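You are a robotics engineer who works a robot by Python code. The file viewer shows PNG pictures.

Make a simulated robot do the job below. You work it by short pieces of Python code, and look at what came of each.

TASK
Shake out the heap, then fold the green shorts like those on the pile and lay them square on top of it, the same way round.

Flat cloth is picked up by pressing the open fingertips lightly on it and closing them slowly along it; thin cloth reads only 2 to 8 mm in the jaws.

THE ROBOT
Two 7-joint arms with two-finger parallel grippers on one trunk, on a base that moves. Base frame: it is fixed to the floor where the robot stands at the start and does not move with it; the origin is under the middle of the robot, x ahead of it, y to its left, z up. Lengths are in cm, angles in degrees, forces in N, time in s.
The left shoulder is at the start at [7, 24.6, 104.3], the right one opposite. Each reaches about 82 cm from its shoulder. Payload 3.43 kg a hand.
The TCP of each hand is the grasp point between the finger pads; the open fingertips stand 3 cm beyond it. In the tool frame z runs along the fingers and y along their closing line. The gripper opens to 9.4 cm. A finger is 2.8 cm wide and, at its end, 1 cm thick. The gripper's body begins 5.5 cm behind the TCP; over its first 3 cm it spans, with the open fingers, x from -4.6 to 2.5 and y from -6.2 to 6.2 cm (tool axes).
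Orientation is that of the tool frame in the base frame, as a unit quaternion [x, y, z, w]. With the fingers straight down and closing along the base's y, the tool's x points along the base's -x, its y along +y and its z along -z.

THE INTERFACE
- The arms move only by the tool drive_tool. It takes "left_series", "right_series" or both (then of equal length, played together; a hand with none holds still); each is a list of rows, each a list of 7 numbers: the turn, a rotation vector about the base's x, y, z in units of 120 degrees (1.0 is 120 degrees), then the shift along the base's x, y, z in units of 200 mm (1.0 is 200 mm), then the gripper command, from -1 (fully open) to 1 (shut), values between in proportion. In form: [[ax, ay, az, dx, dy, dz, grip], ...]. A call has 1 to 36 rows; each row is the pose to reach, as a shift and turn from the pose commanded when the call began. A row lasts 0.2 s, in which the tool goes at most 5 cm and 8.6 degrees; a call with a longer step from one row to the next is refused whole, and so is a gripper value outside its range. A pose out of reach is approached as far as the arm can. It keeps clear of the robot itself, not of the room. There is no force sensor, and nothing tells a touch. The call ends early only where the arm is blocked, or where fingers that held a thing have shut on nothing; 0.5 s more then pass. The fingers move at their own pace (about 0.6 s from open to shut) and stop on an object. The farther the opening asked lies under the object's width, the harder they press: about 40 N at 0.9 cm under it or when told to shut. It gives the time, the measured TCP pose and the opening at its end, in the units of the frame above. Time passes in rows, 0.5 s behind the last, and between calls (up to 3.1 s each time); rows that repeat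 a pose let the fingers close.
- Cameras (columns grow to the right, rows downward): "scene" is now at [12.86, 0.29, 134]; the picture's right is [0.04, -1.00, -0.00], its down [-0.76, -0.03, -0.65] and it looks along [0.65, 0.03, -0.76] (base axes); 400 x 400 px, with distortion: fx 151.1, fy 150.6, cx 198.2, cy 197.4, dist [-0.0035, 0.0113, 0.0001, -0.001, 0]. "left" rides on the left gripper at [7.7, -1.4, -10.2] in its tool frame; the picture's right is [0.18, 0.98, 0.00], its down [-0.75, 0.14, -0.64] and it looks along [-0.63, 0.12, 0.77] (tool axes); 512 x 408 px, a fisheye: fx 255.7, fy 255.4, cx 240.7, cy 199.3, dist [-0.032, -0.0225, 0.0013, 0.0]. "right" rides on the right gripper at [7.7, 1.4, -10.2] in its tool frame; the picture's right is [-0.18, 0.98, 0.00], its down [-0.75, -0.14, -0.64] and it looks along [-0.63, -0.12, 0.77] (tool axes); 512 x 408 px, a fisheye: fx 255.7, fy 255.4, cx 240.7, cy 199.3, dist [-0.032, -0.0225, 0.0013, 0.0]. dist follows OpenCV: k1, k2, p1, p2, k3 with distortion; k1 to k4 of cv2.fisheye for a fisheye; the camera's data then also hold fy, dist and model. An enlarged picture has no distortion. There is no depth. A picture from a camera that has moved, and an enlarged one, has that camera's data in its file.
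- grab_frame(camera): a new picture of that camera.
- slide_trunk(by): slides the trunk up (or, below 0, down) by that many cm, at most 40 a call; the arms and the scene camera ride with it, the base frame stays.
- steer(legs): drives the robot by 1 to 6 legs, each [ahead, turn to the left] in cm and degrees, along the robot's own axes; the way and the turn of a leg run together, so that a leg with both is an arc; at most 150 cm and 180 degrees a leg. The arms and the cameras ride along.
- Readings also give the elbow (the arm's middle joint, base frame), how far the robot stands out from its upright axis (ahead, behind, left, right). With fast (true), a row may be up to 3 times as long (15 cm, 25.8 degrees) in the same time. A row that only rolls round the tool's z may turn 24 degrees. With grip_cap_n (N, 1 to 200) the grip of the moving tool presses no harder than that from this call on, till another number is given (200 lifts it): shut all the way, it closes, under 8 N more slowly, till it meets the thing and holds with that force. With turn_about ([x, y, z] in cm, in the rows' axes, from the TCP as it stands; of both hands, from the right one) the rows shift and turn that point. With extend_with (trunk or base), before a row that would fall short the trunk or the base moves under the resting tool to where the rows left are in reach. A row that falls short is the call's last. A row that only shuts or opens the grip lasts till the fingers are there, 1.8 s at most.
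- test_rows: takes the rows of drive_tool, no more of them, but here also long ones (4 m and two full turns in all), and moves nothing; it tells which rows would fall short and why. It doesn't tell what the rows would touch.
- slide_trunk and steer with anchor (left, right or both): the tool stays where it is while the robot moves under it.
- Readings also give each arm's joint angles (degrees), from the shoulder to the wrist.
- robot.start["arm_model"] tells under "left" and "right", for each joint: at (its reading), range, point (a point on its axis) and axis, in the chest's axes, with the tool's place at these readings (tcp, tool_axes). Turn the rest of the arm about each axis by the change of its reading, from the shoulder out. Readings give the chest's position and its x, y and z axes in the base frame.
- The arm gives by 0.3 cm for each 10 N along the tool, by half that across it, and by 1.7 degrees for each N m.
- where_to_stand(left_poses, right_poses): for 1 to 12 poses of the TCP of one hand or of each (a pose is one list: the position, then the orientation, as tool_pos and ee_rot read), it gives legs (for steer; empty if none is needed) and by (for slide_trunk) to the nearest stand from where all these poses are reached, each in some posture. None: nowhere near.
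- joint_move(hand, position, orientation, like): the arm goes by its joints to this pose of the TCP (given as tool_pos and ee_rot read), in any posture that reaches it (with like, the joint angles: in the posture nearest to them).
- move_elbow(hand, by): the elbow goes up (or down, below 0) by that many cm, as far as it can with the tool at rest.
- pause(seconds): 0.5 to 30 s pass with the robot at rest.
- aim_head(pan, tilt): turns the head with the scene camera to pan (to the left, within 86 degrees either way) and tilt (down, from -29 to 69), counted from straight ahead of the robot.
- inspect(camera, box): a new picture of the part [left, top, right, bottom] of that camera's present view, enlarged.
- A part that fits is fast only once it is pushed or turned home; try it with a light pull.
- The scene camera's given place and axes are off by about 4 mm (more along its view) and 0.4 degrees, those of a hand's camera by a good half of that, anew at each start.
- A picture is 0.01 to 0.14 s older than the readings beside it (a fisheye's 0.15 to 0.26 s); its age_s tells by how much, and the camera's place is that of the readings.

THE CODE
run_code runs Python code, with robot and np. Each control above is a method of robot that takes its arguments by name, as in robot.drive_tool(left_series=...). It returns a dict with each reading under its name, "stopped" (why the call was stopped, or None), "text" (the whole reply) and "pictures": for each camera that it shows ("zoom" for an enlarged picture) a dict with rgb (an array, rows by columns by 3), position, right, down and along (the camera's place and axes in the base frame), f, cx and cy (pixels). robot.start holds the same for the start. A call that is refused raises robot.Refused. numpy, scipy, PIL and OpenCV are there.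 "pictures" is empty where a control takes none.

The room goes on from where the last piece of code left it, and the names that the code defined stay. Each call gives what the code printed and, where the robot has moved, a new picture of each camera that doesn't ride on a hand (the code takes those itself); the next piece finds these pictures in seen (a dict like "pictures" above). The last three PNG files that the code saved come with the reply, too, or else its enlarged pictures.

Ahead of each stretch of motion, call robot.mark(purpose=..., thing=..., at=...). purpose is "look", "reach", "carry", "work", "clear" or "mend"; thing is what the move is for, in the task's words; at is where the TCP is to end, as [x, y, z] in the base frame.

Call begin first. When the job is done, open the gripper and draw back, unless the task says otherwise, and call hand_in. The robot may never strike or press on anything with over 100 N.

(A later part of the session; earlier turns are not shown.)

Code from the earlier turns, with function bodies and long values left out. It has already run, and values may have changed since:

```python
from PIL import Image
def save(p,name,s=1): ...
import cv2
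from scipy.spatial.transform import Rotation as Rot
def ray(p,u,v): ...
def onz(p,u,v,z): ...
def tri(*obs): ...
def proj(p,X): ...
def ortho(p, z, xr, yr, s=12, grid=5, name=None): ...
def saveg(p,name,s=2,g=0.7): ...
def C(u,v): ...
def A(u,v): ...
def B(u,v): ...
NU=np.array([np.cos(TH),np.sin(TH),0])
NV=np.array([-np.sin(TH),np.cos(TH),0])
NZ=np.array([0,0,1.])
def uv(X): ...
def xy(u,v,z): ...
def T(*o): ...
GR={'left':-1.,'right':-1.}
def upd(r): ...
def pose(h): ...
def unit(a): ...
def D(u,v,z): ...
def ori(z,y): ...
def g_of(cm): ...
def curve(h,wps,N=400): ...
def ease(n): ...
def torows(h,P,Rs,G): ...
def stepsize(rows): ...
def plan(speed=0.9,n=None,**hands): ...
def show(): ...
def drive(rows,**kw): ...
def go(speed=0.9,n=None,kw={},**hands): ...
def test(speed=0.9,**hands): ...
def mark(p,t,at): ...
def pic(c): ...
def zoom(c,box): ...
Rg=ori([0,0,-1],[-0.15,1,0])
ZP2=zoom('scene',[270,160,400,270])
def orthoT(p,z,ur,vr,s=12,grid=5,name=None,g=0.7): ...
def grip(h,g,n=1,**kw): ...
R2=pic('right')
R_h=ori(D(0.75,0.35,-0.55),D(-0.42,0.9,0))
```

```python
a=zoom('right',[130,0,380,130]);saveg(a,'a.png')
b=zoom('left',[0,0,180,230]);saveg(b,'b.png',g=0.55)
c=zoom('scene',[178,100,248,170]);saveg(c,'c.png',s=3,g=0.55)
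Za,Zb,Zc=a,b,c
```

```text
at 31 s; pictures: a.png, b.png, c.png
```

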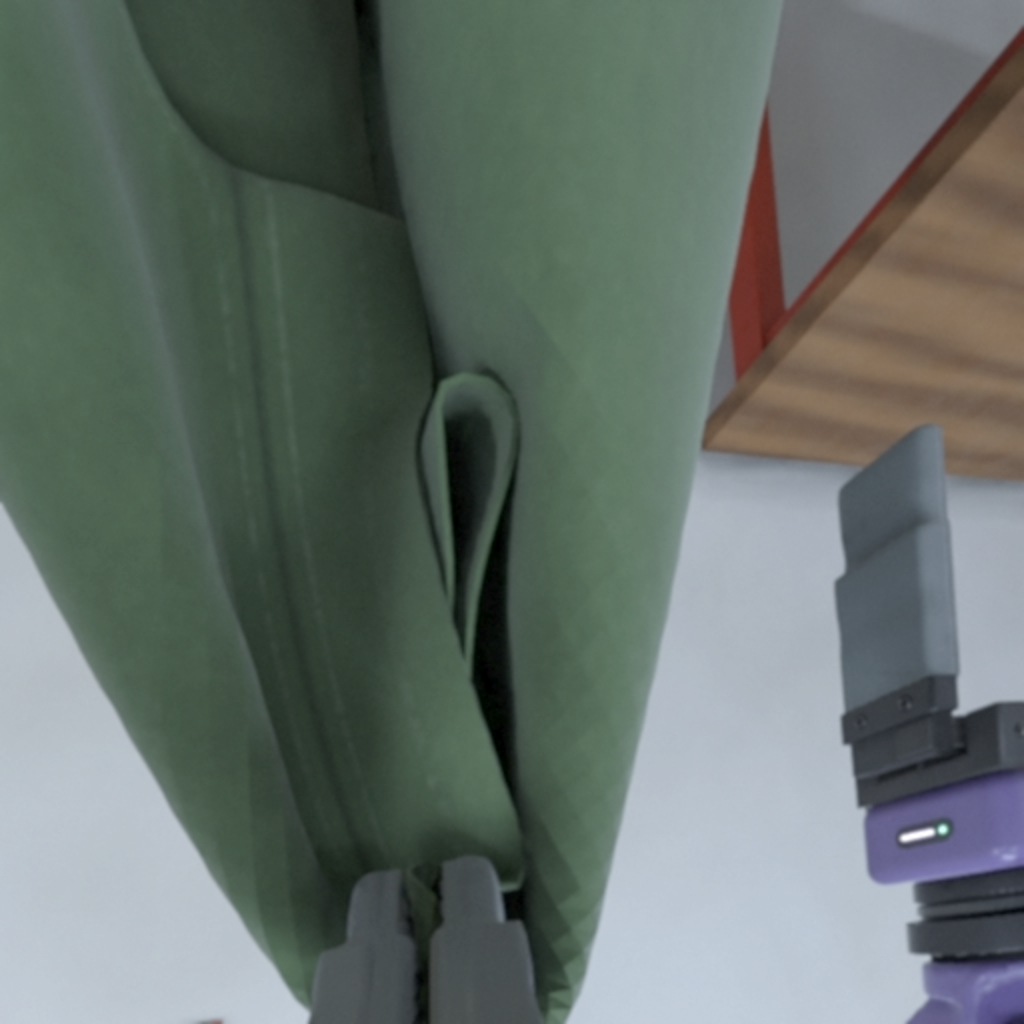

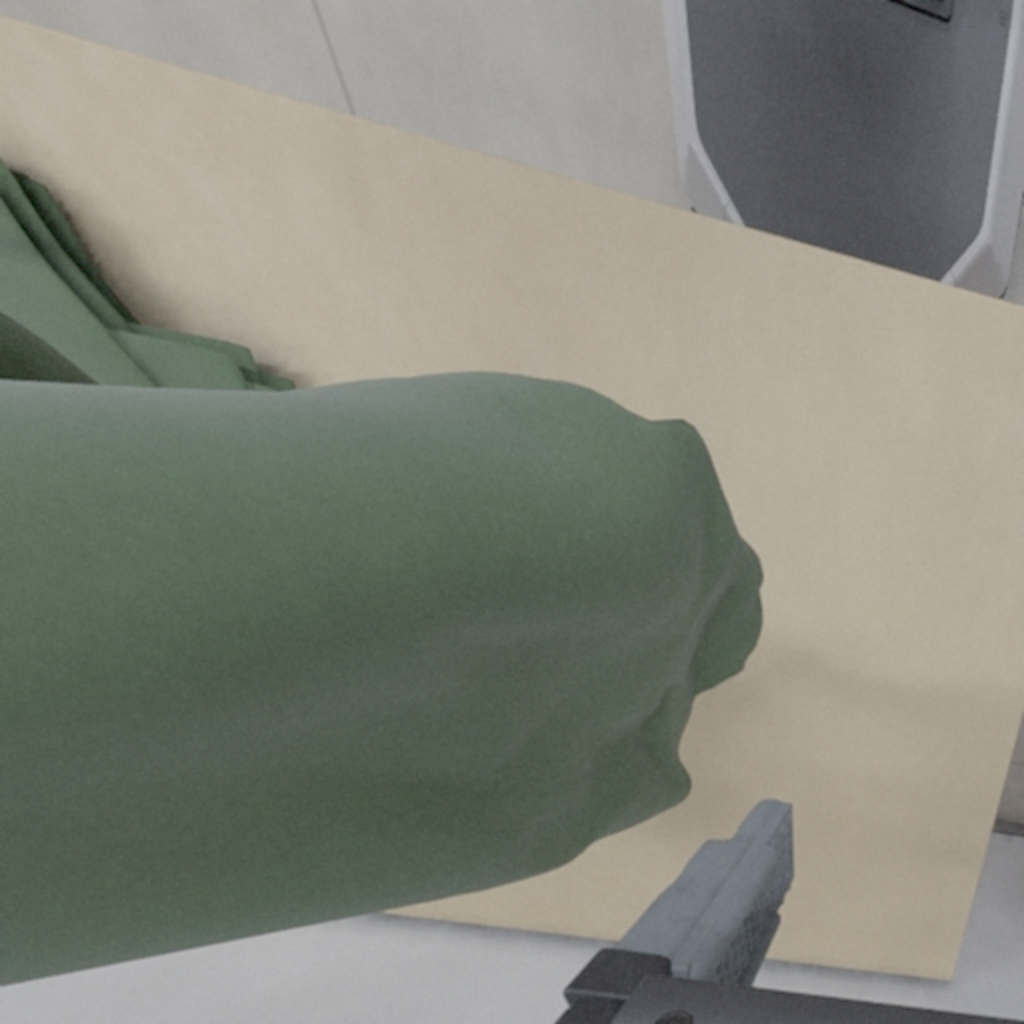

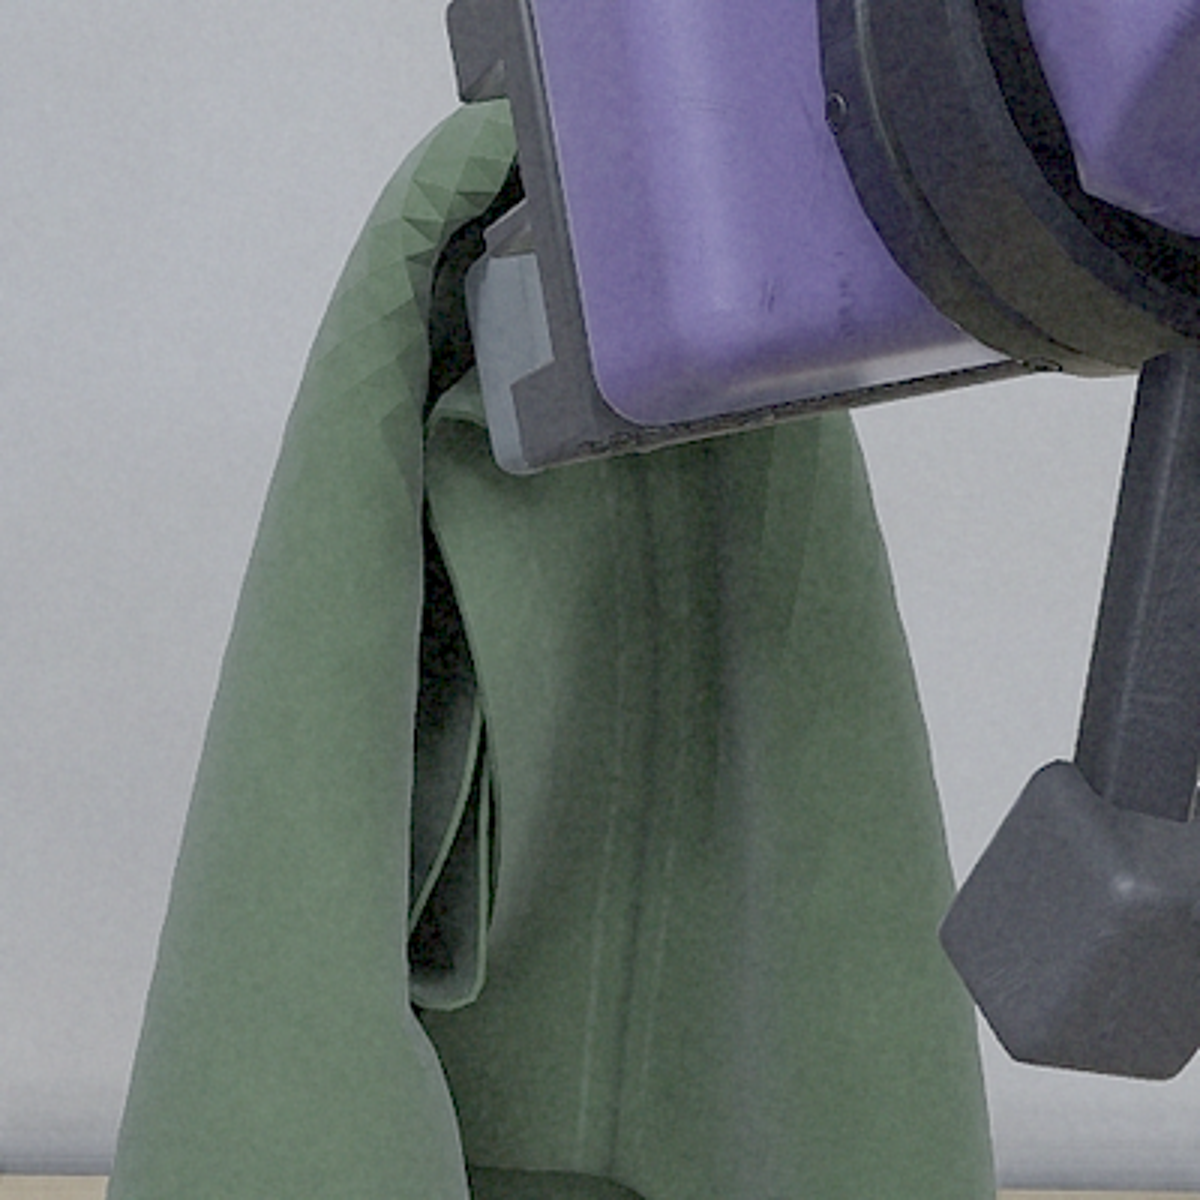

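```python
print('crotch',T((Za,250/2,172/2),(Zc,608/3,1172/3)))
print('loop bottom',T((Za,470/2,374/2),(Zc,445/3,1008/3)))
print('kink',T((Za,520/2,880/2),(Zc,430/3,425/3)))
Zd=zoom('right',[100,0,400,60]);saveg(Zd,'a.png')
Ze=zoom('scene',[170,150,250,230]);saveg(Ze,'b.png',s=3,g=0.55)
Zf=zoom('left',[0,0,60,400]);saveg(Zf,'c.png',g=0.55)
```

```text
crotch (array([ 59.8 ,   9.23, 122.83]), array([ 60.36,  -4.25, 122.83]), [0.02, 0.02])
loop bottom (array([ 57.1 ,  11.93, 127.9 ]), array([ 58.33,  -1.01, 127.9 ]), [0.05, 0.05])
kink (array([ 58.12,  12.51, 137.44]), array([ 59.45,  -0.68, 137.44]), [0.31, 0.31])
at 31 s; pictures: a.png, b.png, c.png
```

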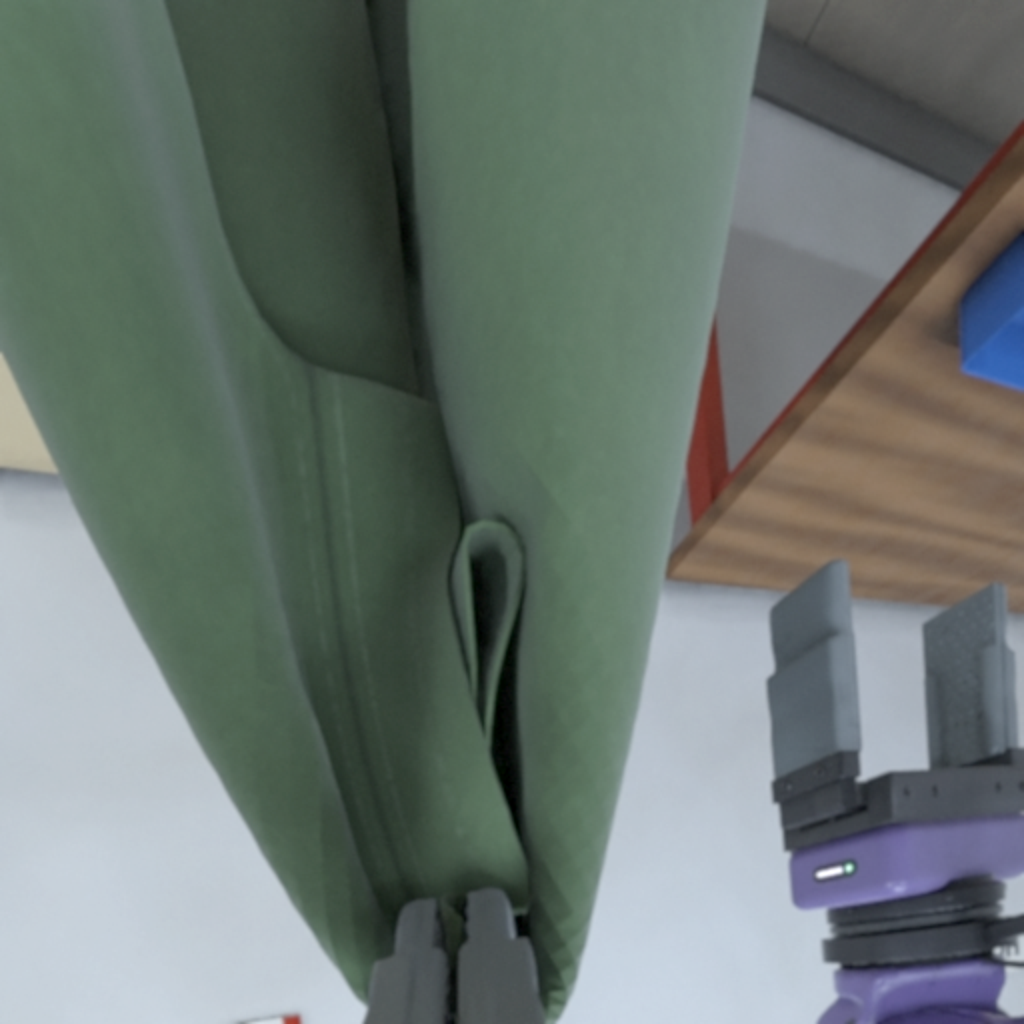

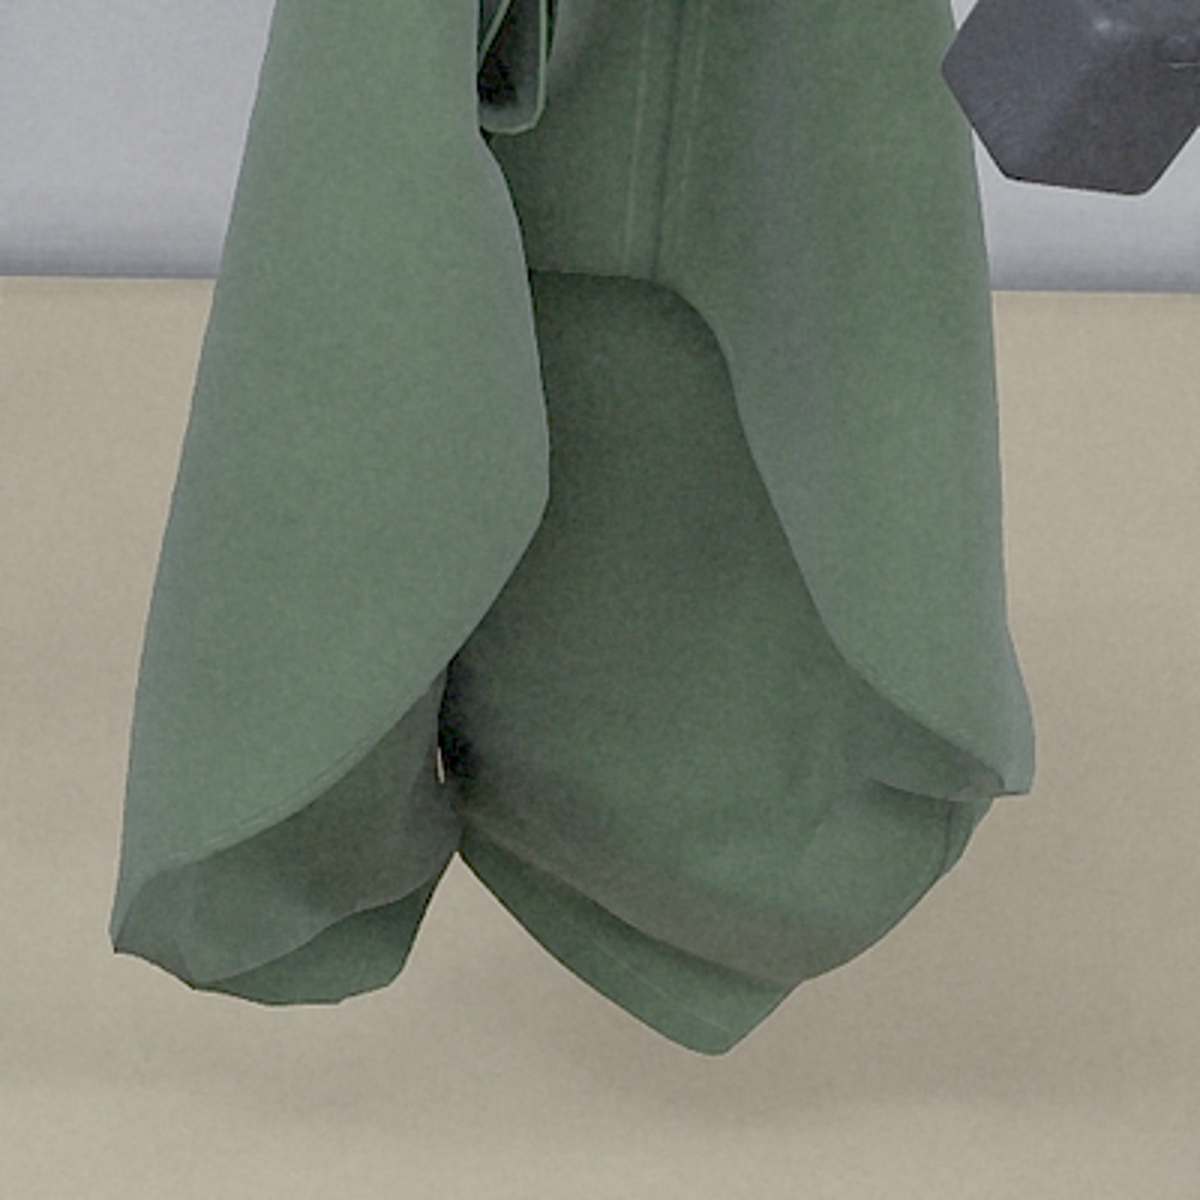

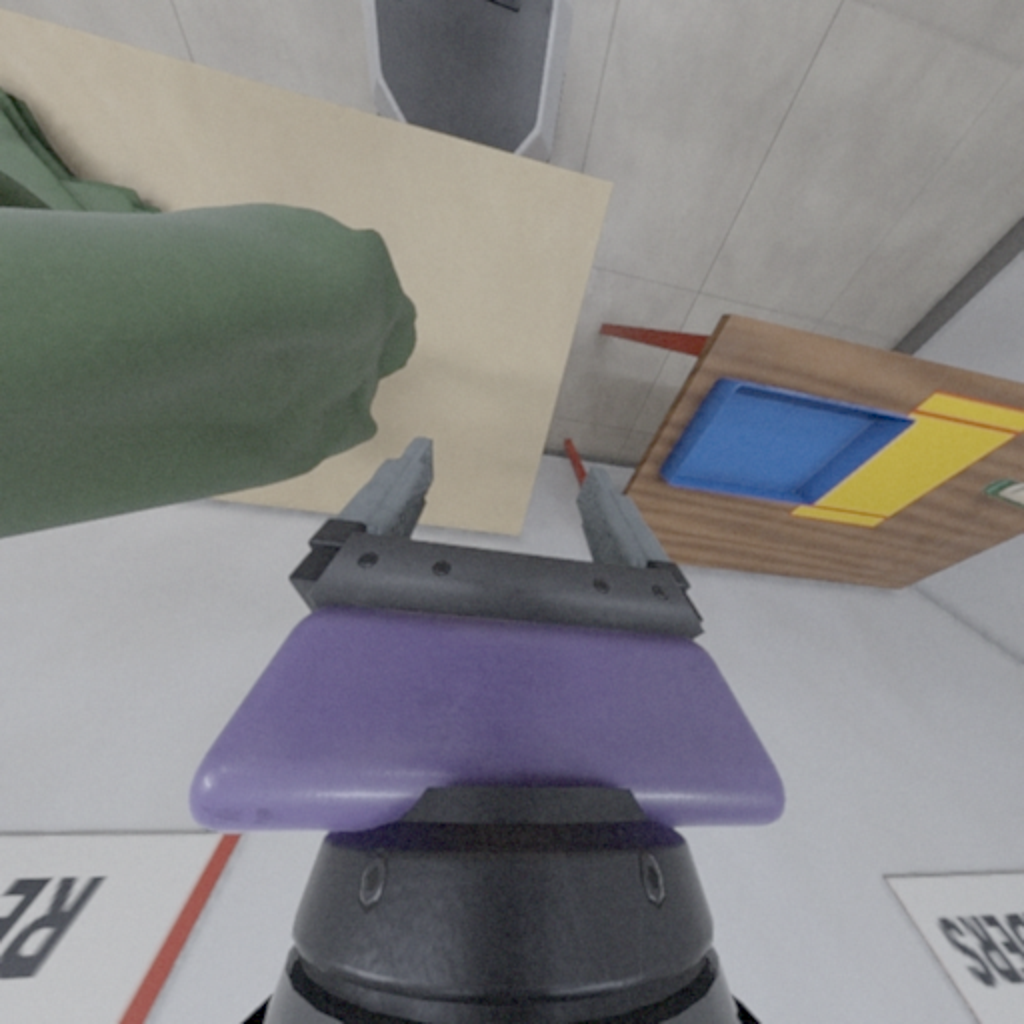

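```python
mark('work','heap (green shorts): shake out',pose('right')[0])
def shake_rows(seq,g=1.): return [[0,0,0]+list(map(float,xy(*s)/20))+[g] for s in seq]
seq=[(2,0,7),(-2,0,-6),(2,0,7),(-2,0,-6),(2,0,7),(-2,0,-6),(0,0,0),(0,0,0),(0,0,0)]
drive({'right_series':shake_rows(seq)},fast=True);show()
saveg(pic('right'),'r.png');saveg(pic('left'),'l.png')
saveg(zoom('scene',[130,90,290,250]),'a.png',s=3)
```

```text
left uvz [ 61.99  20.77 128.46] z [-0. -0. -1.] y [ 0.  1. -0.] open 9.41 elbow [ 29.68  29.97 148.7 ] q [154.6, 14.9, 22.2, 77.8, 8.6, -100.1, 48.6]
right uvz [ 57.94  -3.9  139.95] z [ 0.76  0.35 -0.55] y [-0.41  0.91  0.  ] open 0.78 elbow [ 30.43 -40.75 143.8 ] q [142.8, 37.0, 78.8, 108.3, -68.0, -70.2, 74.5]
t 33.5 base [7.65, 0.73, 12.4] chest [8.03, 0.93, 124.37] stopped None
at 34 s; pictures: scene, r.png, l.png, a.png
```

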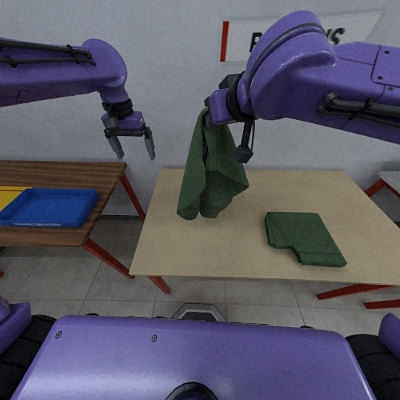

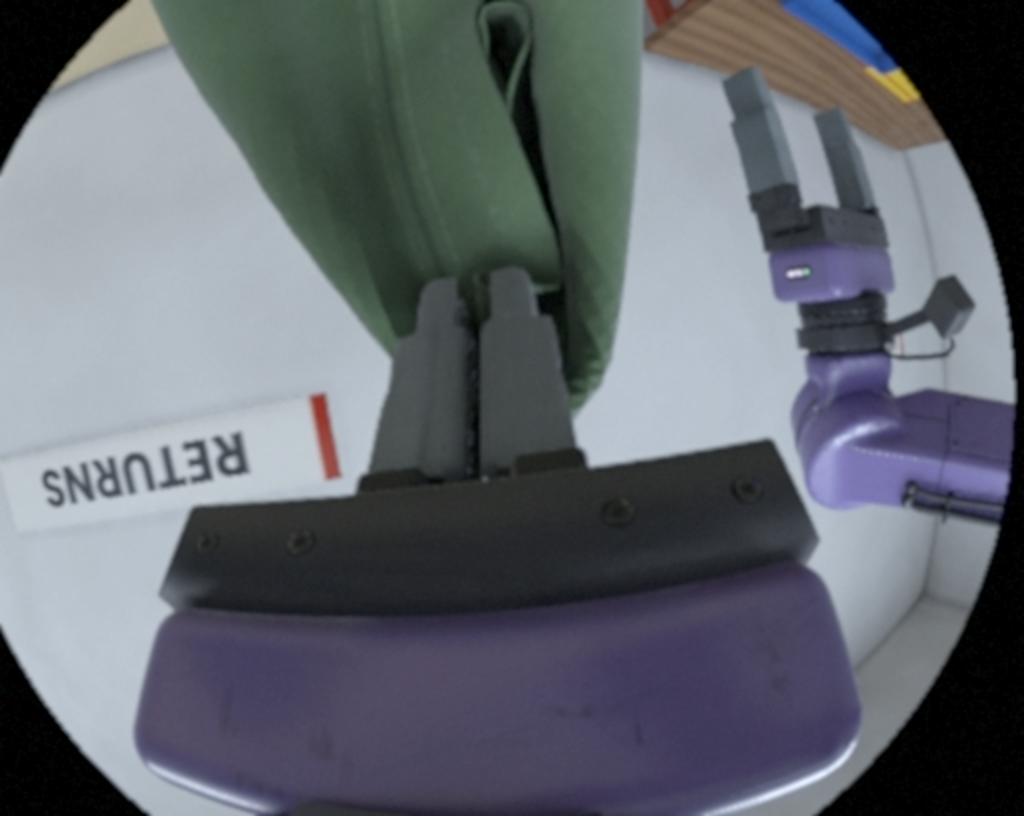

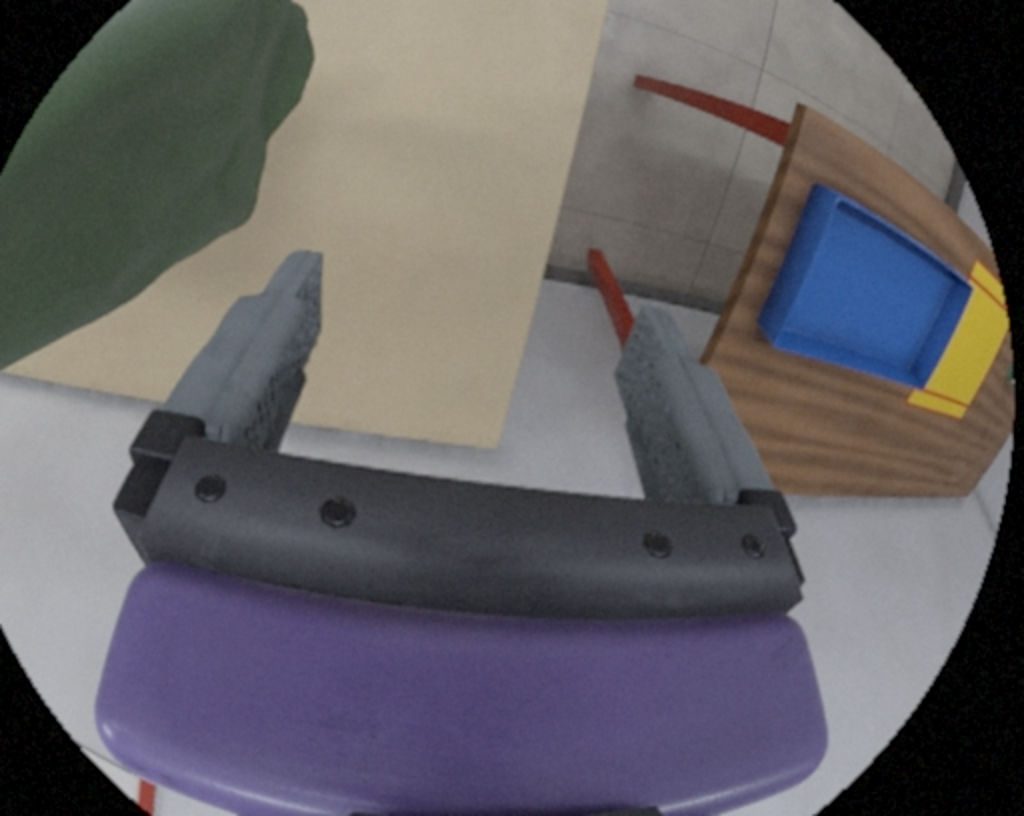

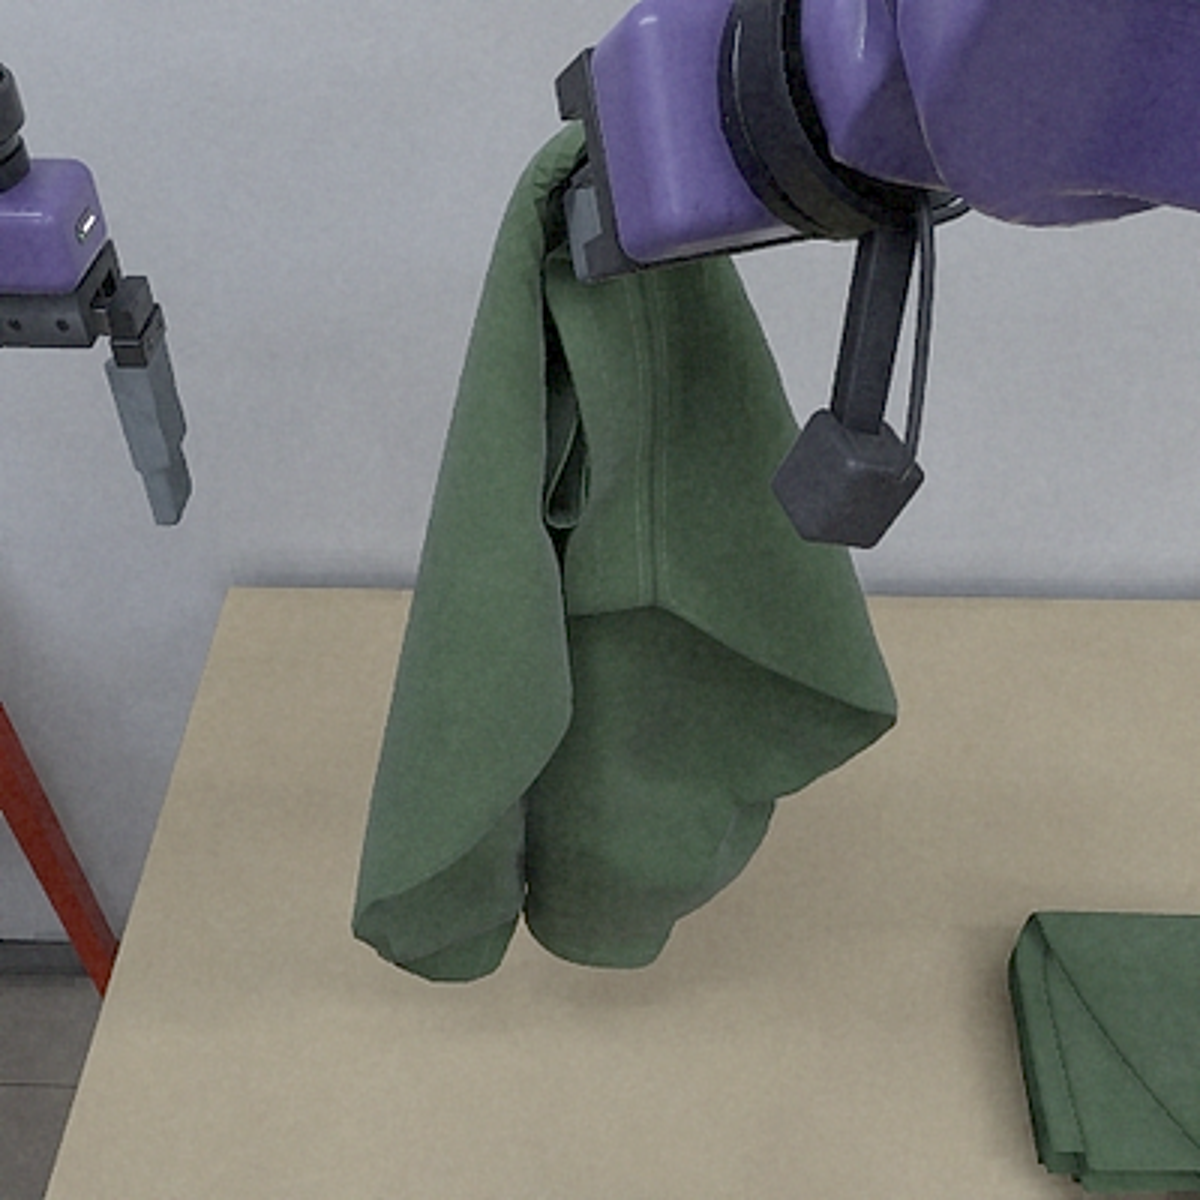

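```python
def rollz(R_,a): return R_*Rot.from_rotvec([0,0,np.radians(a)])
R_end=ori(D(0.45,0.85,-0.25),D(0.88,-0.47,0))
R_mid=rollz(ori(D(0.62,0.62,-0.42),D(-0.7,0.7,0)),-90)
L_look=ori(D(0.35,-0.85,-0.35),D(0.92,0.38,0))
print(L_look.as_matrix()[:,0])
mv=dict(right=[(xy(57,-4,140),R_mid,1),(xy(56,-4,140),R_end,1)],left=[(xy(57,22,130),L_look,-1)])
test(**mv)
mark('reach','green shorts: waist corner',xy(57,22,130))
go(**mv);show()
saveg(pic('right'),'r.png');saveg(pic('left'),'l.png')
saveg(zoom('scene',[130,90,290,250]),'a.png',s=3)
```

```text
[-0.21  0.29 -0.93]
every row is in reach
left uvz [ 57.02  21.99 130.03] z [ 0.36 -0.86 -0.35] y [0.92 0.38 0.  ] open 9.41 elbow [ 20.52  51.95 128.8 ] q [144.6, 81.3, 52.5, 111.9, -12.8, -58.4, -35.8]
right uvz [ 56.    -4.05 140.02] z [ 0.46  0.85 -0.25] y [ 0.88 -0.47  0.  ] open 0.75 elbow [ 33.36 -47.26 130.4 ] q [105.3, 53.7, 108.8, 115.2, -64.4, -44.3, -160.0]
t 43.6 base [7.65, 0.73, 12.4] chest [8.05, 0.9, 124.37] stopped None
at 44 s; pictures: scene, r.png, l.png, a.png
```

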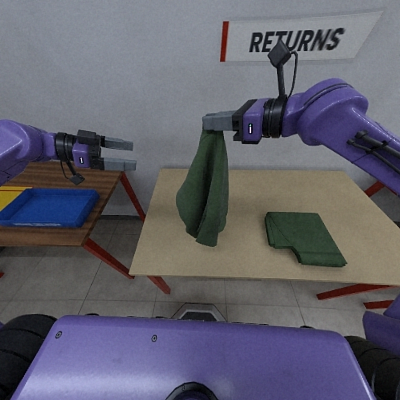

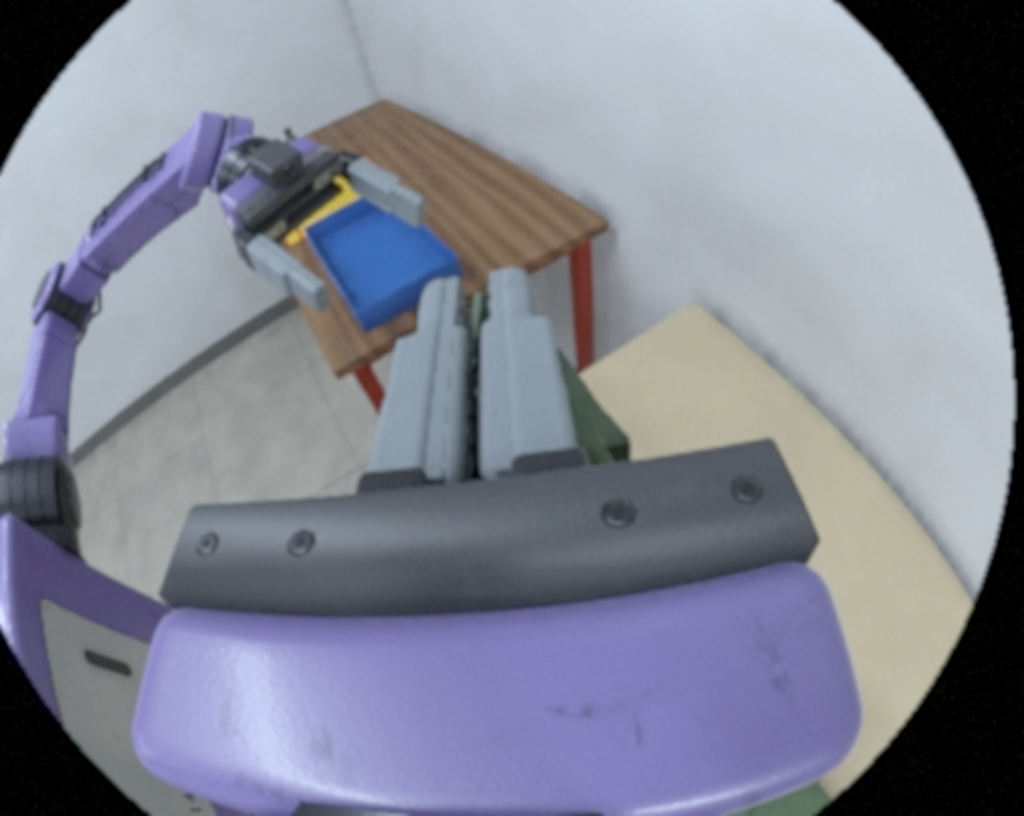

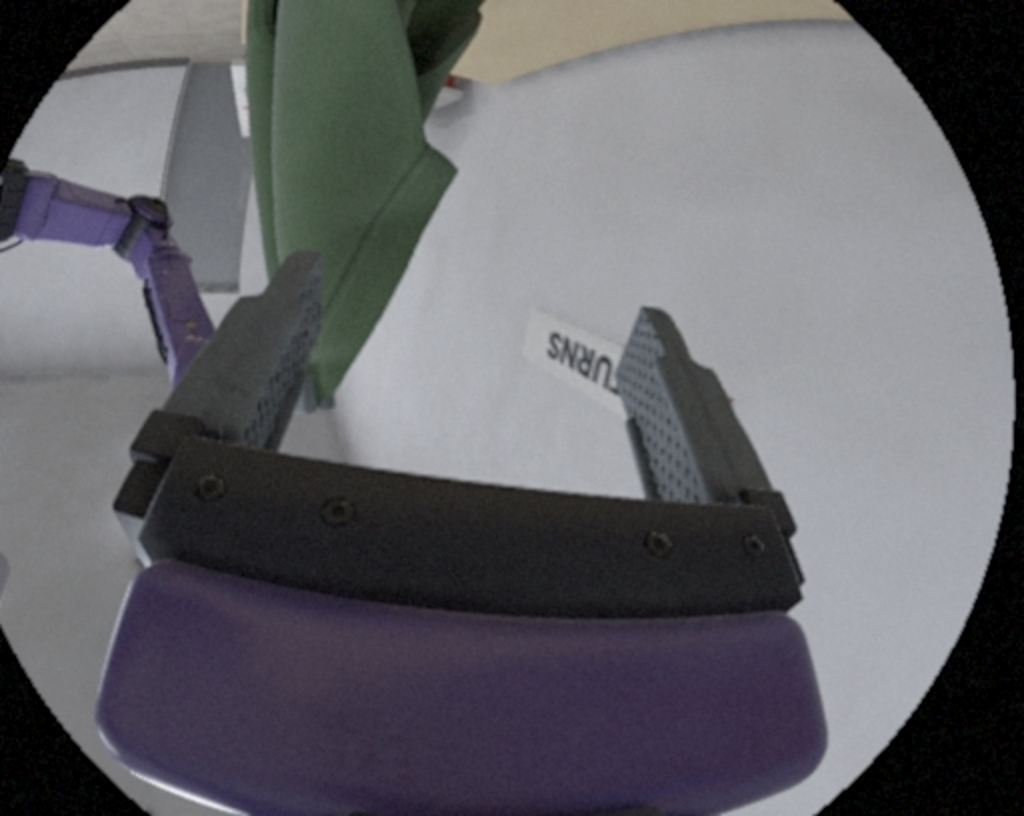

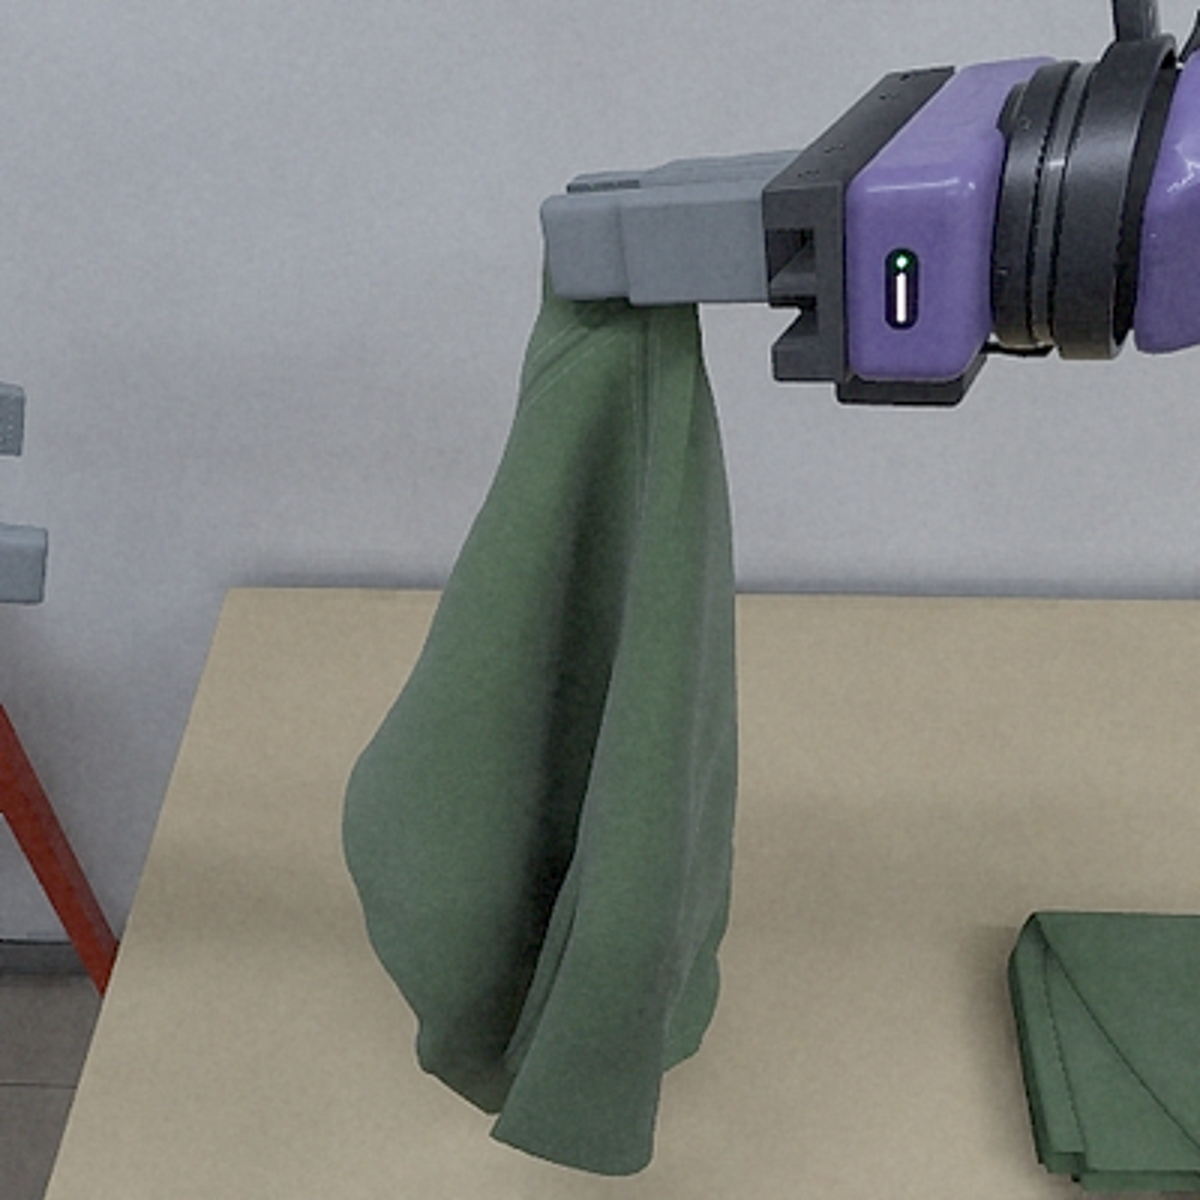

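```python
Za=zoom('left',[90,0,300,210]);saveg(Za,'a.png',g=0.55)
Zb=zoom('right',[240,140,350,250]);saveg(Zb,'b.png')
Zc=zoom('scene',[165,110,245,190]);saveg(Zc,'c.png',s=3,g=0.55)
L3=pic('left');R3=pic('right')
print(T((L3,456/2,172/2),(R3,628/2,438/2)))
```

```text
(array([ 63.4 ,  13.85, 122.66]), array([ 64.89,  -0.54, 122.66]), [0.08, 0.08])
at 46 s; pictures: a.png, b.png, c.png
```

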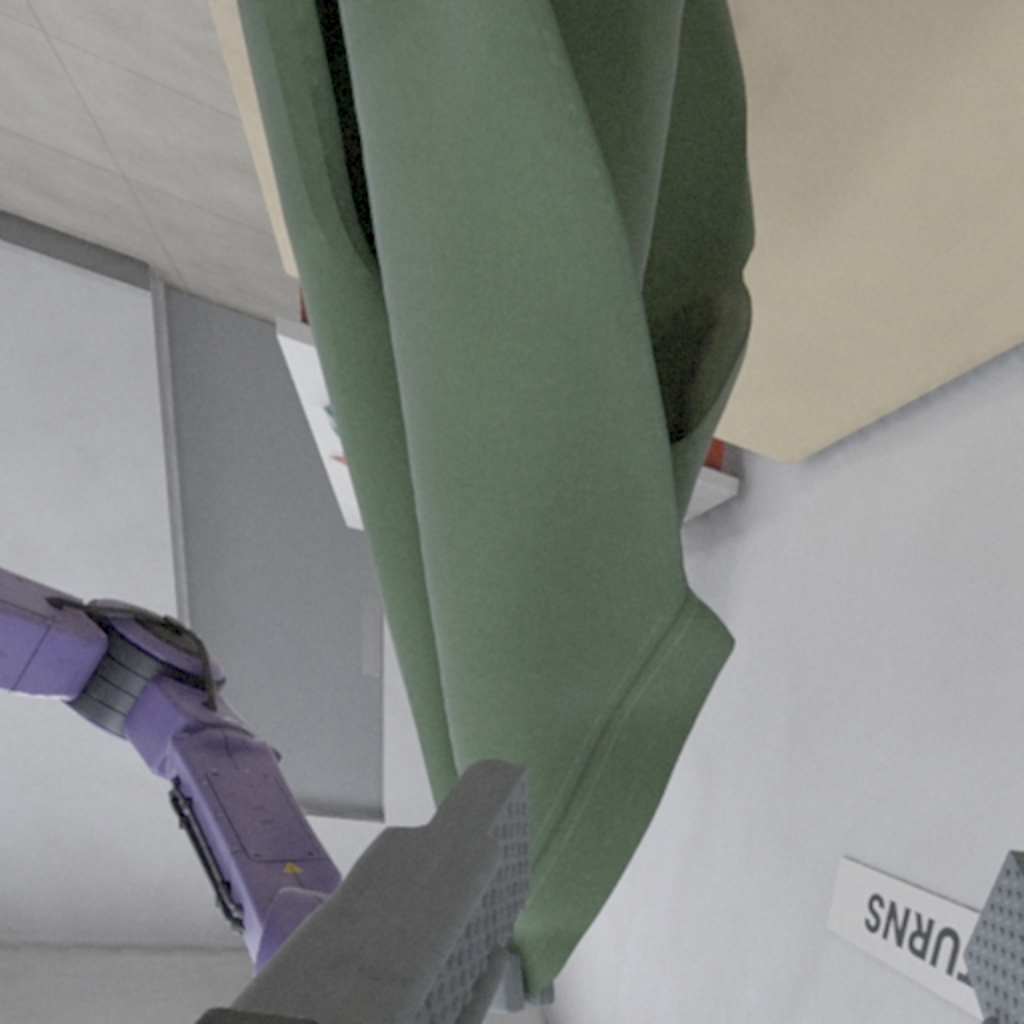

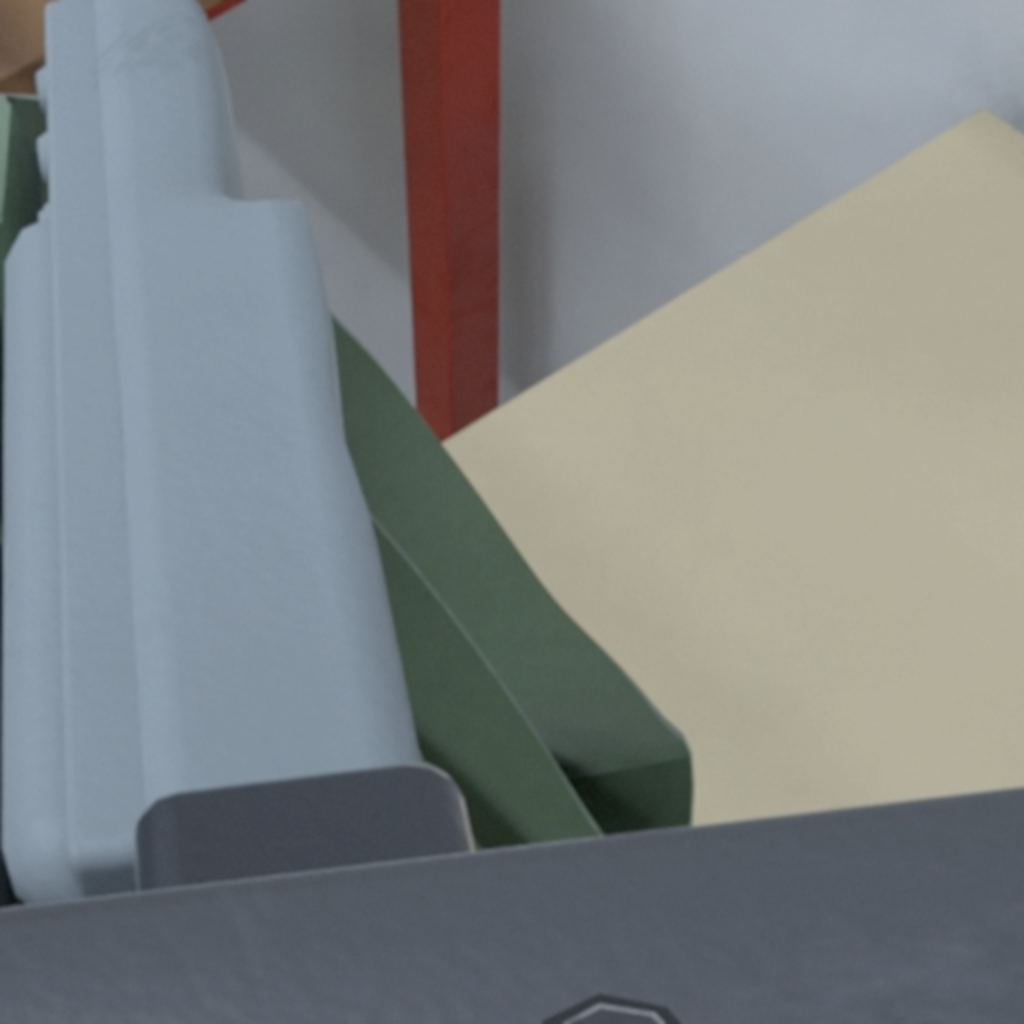

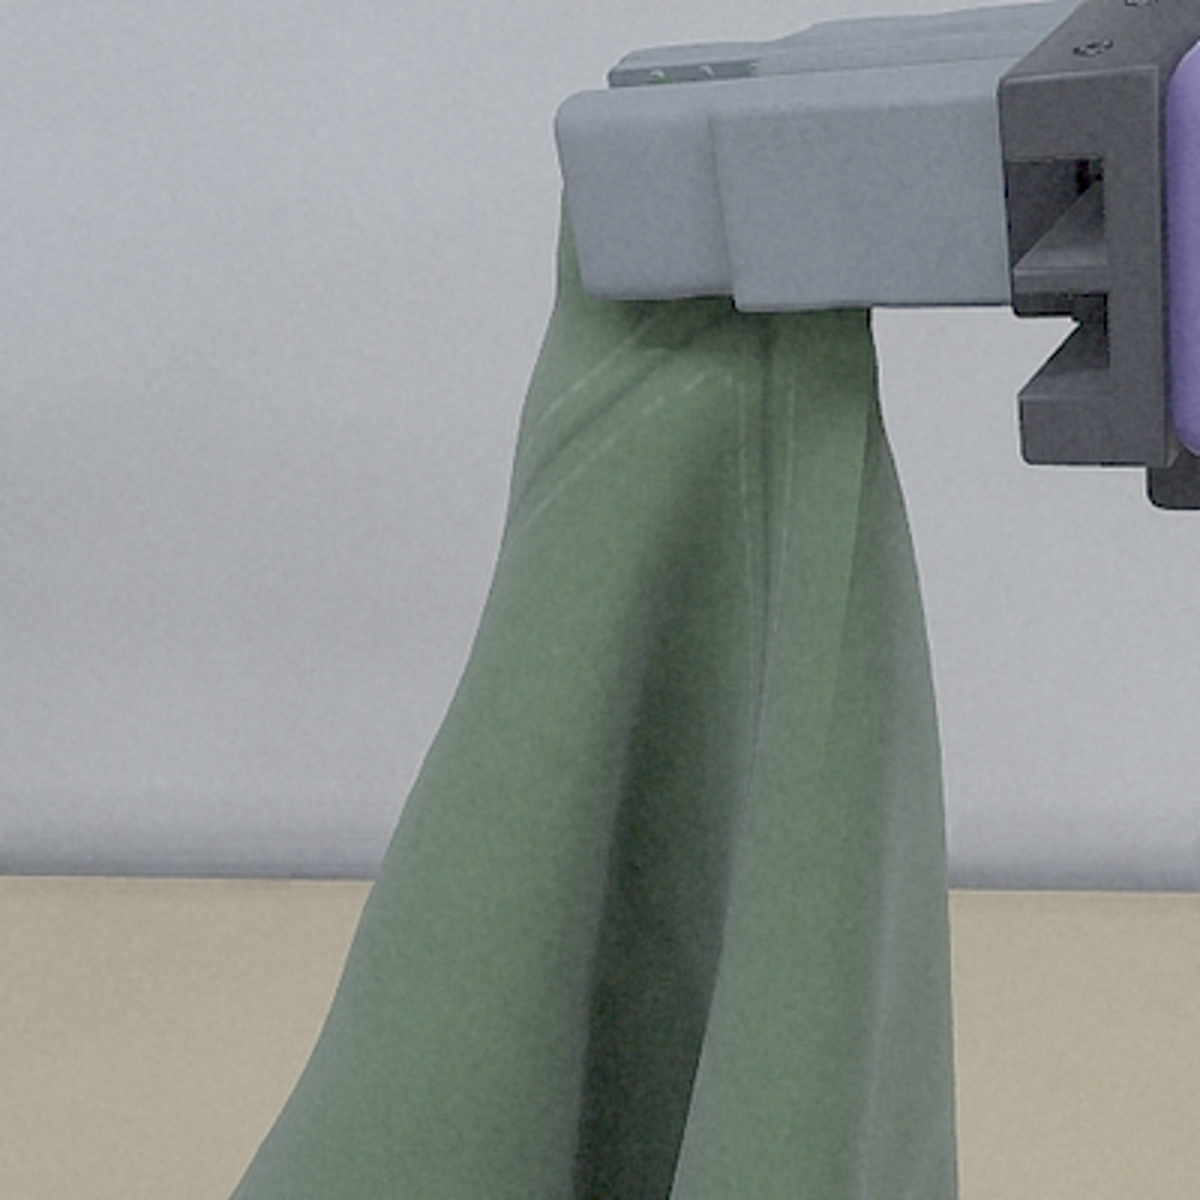

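```python
def yaw(R_,a): return Rot.from_rotvec([0,0,np.radians(a)])*R_
for a in (45,60,75):
    print(a);test(right=[(xy(53,-4,141),yaw(R_end,a),1)])
print('band inner',uv(onz(Za,690/2,592/2,121)))
for yw in (-100,-115,-130):
    z_=D(np.cos(np.radians(yw)),np.sin(np.radians(yw)),-0.25);y_=D(-np.sin(np.radians(yw)),np.cos(np.radians(yw)),0)
    print(yw);test(left=[(xy(57,4,125),ori(z_,y_),-1)])
```

```text
45
right hand would fall short: row 5, 6, 7, 8 (row 5: joint 3, 7 at its end (1 is at the shoulder); short by 0.4 cm and 7.0 degrees; another posture of the arm reaches the last pose; with extend_with the robot looks for a place from which the rows are in reach)
60
right hand would fall short: row 5, 6, 7, 8, 9, 10 (row 5: joint 3, 7 at its end (1 is at the shoulder); short by 0.3 cm and 9.0 degrees; another posture of the arm reaches the last pose; with extend_with the robot looks for a place from which the rows are in reach)
75
right hand would fall short: row 5, 6, 7, 8, 9, 10, 11, 12 (row 5: joint 3, 7 at its end (1 is at the shoulder); short by 0.2 cm and 9.0 degrees; another posture of the arm reaches the last pose; with extend_with the robot looks for a place from which the rows are in reach)
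band inner [ 63.13  -1.76 121.  ]
-100
every row is in reach
-115
every row is in reach
-130
every row is in reach
at 46 s; pictures: scene
```

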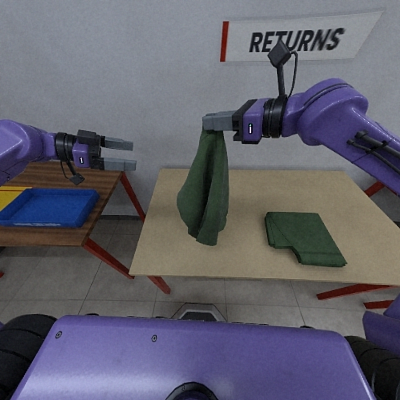

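```python
for p_ in (xy(50,-4,141),xy(50,2,141),xy(47,-8,141),xy(50,0,136)):
  for a,rb in ((25,0),(35,0),(40,12),(55,15)):
    r=robot.test_rows(**plan(right=[(p_,rollz(yaw(R_end,a),rb),1)]));print(uv(p_),a,rb,r['text'][:140])
def Lori(yw,pt):
    c,s=np.cos(np.radians(yw)),np.sin(np.radians(yw));return ori(D(c,s,np.tan(np.radians(pt))),D(-s,c,0))
for yw in (-130,-145):
    print(yw);test(left=[(xy(62,14,126),Lori(yw,-15),-1),(xy(55,2,125),Lori(yw,-15),-1)])
```

```text
[ 50.  -4. 141.] 25 0 every row is in reach
[ 50.  -4. 141.] 35 0 right hand would fall short: row 6, 7 (row 6: joint 3, 7 at its end (1 is at the shoulder); short by 1.0 cm and 7.0 degrees; another posture
[ 50.  -4. 141.] 40 12 every row is in reach
[ 50.  -4. 141.] 55 15 every row is in reach
[ 50.   2. 141.] 25 0 every row is in reach
[ 50.   2. 141.] 35 0 every row is in reach
[ 50.   2. 141.] 40 12 every row is in reach
[ 50.   2. 141.] 55 15 every row is in reach
[ 47.  -8. 141.] 25 0 right hand would fall short: row 5 (row 5: joint 3, 7 at its end (1 is at the shoulder); short by 1.0 cm and 3.0 degrees; another posture of
[ 47.  -8. 141.] 35 0 right hand would fall short: row 5, 6, 7 (row 5: joint 3, 7 at its end (1 is at the shoulder); short by 1.4 cm and 5.0 degrees; another post
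[ 47.  -8. 141.] 40 12 every row is in reach
[ 47.  -8. 141.] 55 15 every row is in reach
[ 50.   0. 136.] 25 0 every row is in reach
[ 50.   0. 136.] 35 0 right hand would fall short: row 5, 6, 7 (row 5: joint 3, 7 at its end (1 is at the shoulder); short by 0.3 cm and 2.0 degrees; another post
[ 50.   0. 136.] 40 12 every row is in reach
[ 50.   0. 136.] 55 15 every row is in reach
-130
every row is in reach
-145
left hand would fall short: row 11, 12, 13, 14 (row 11: joint 6 at its end (1 is at the shoulder); short by 0.4 cm and 3.0 degrees; another posture of the arm reaches the last pose; with extend_with the robot looks for a place from which the rows are in reach)
at 46 s; pictures: scene
```

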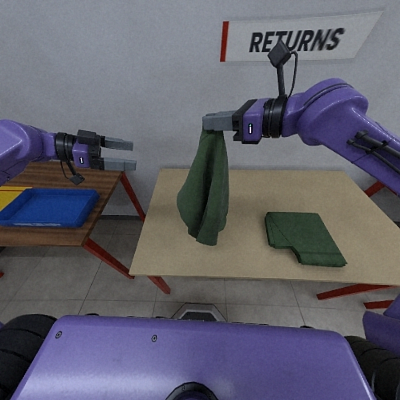

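```python
R_p=rollz(yaw(R_end,50),12)
mv=dict(right=[(xy(52,0,141),R_p,1)],left=[(xy(61,22,127),Lori(-115,-15),-1)])
test(**mv)
mark('reach','green shorts: waist corner',xy(55,8,124))
go(speed=0.7,**mv);show()
L3=pic('left');R3=pic('right');saveg(R3,'r.png');saveg(L3,'l.png',g=0.55)
Zc=zoom('scene',[110,100,240,230]);saveg(Zc,'a.png',s=3)
```

```text
every row is in reach
left uvz [ 60.98  21.94 127.01] z [-0.41 -0.87 -0.26] y [ 0.91 -0.42 -0.  ] open 9.41 elbow [ 35.41  43.02 131.9 ] q [114.0, 47.1, 62.1, 63.7, 48.1, -127.2, -49.3]
right uvz [ 52.02  -0.05 140.98] z [-0.36  0.9  -0.26] y [ 0.93  0.32 -0.2 ] open 0.75 elbow [ 42.76 -33.4  121.4 ] q [78.9, 19.0, 144.8, 86.3, -22.8, -99.3, -172.6]
t 48.9 base [7.65, 0.73, 12.4] chest [8.03, 0.89, 124.33] stopped None
at 50 s; pictures: scene, r.png, l.png, a.png
```

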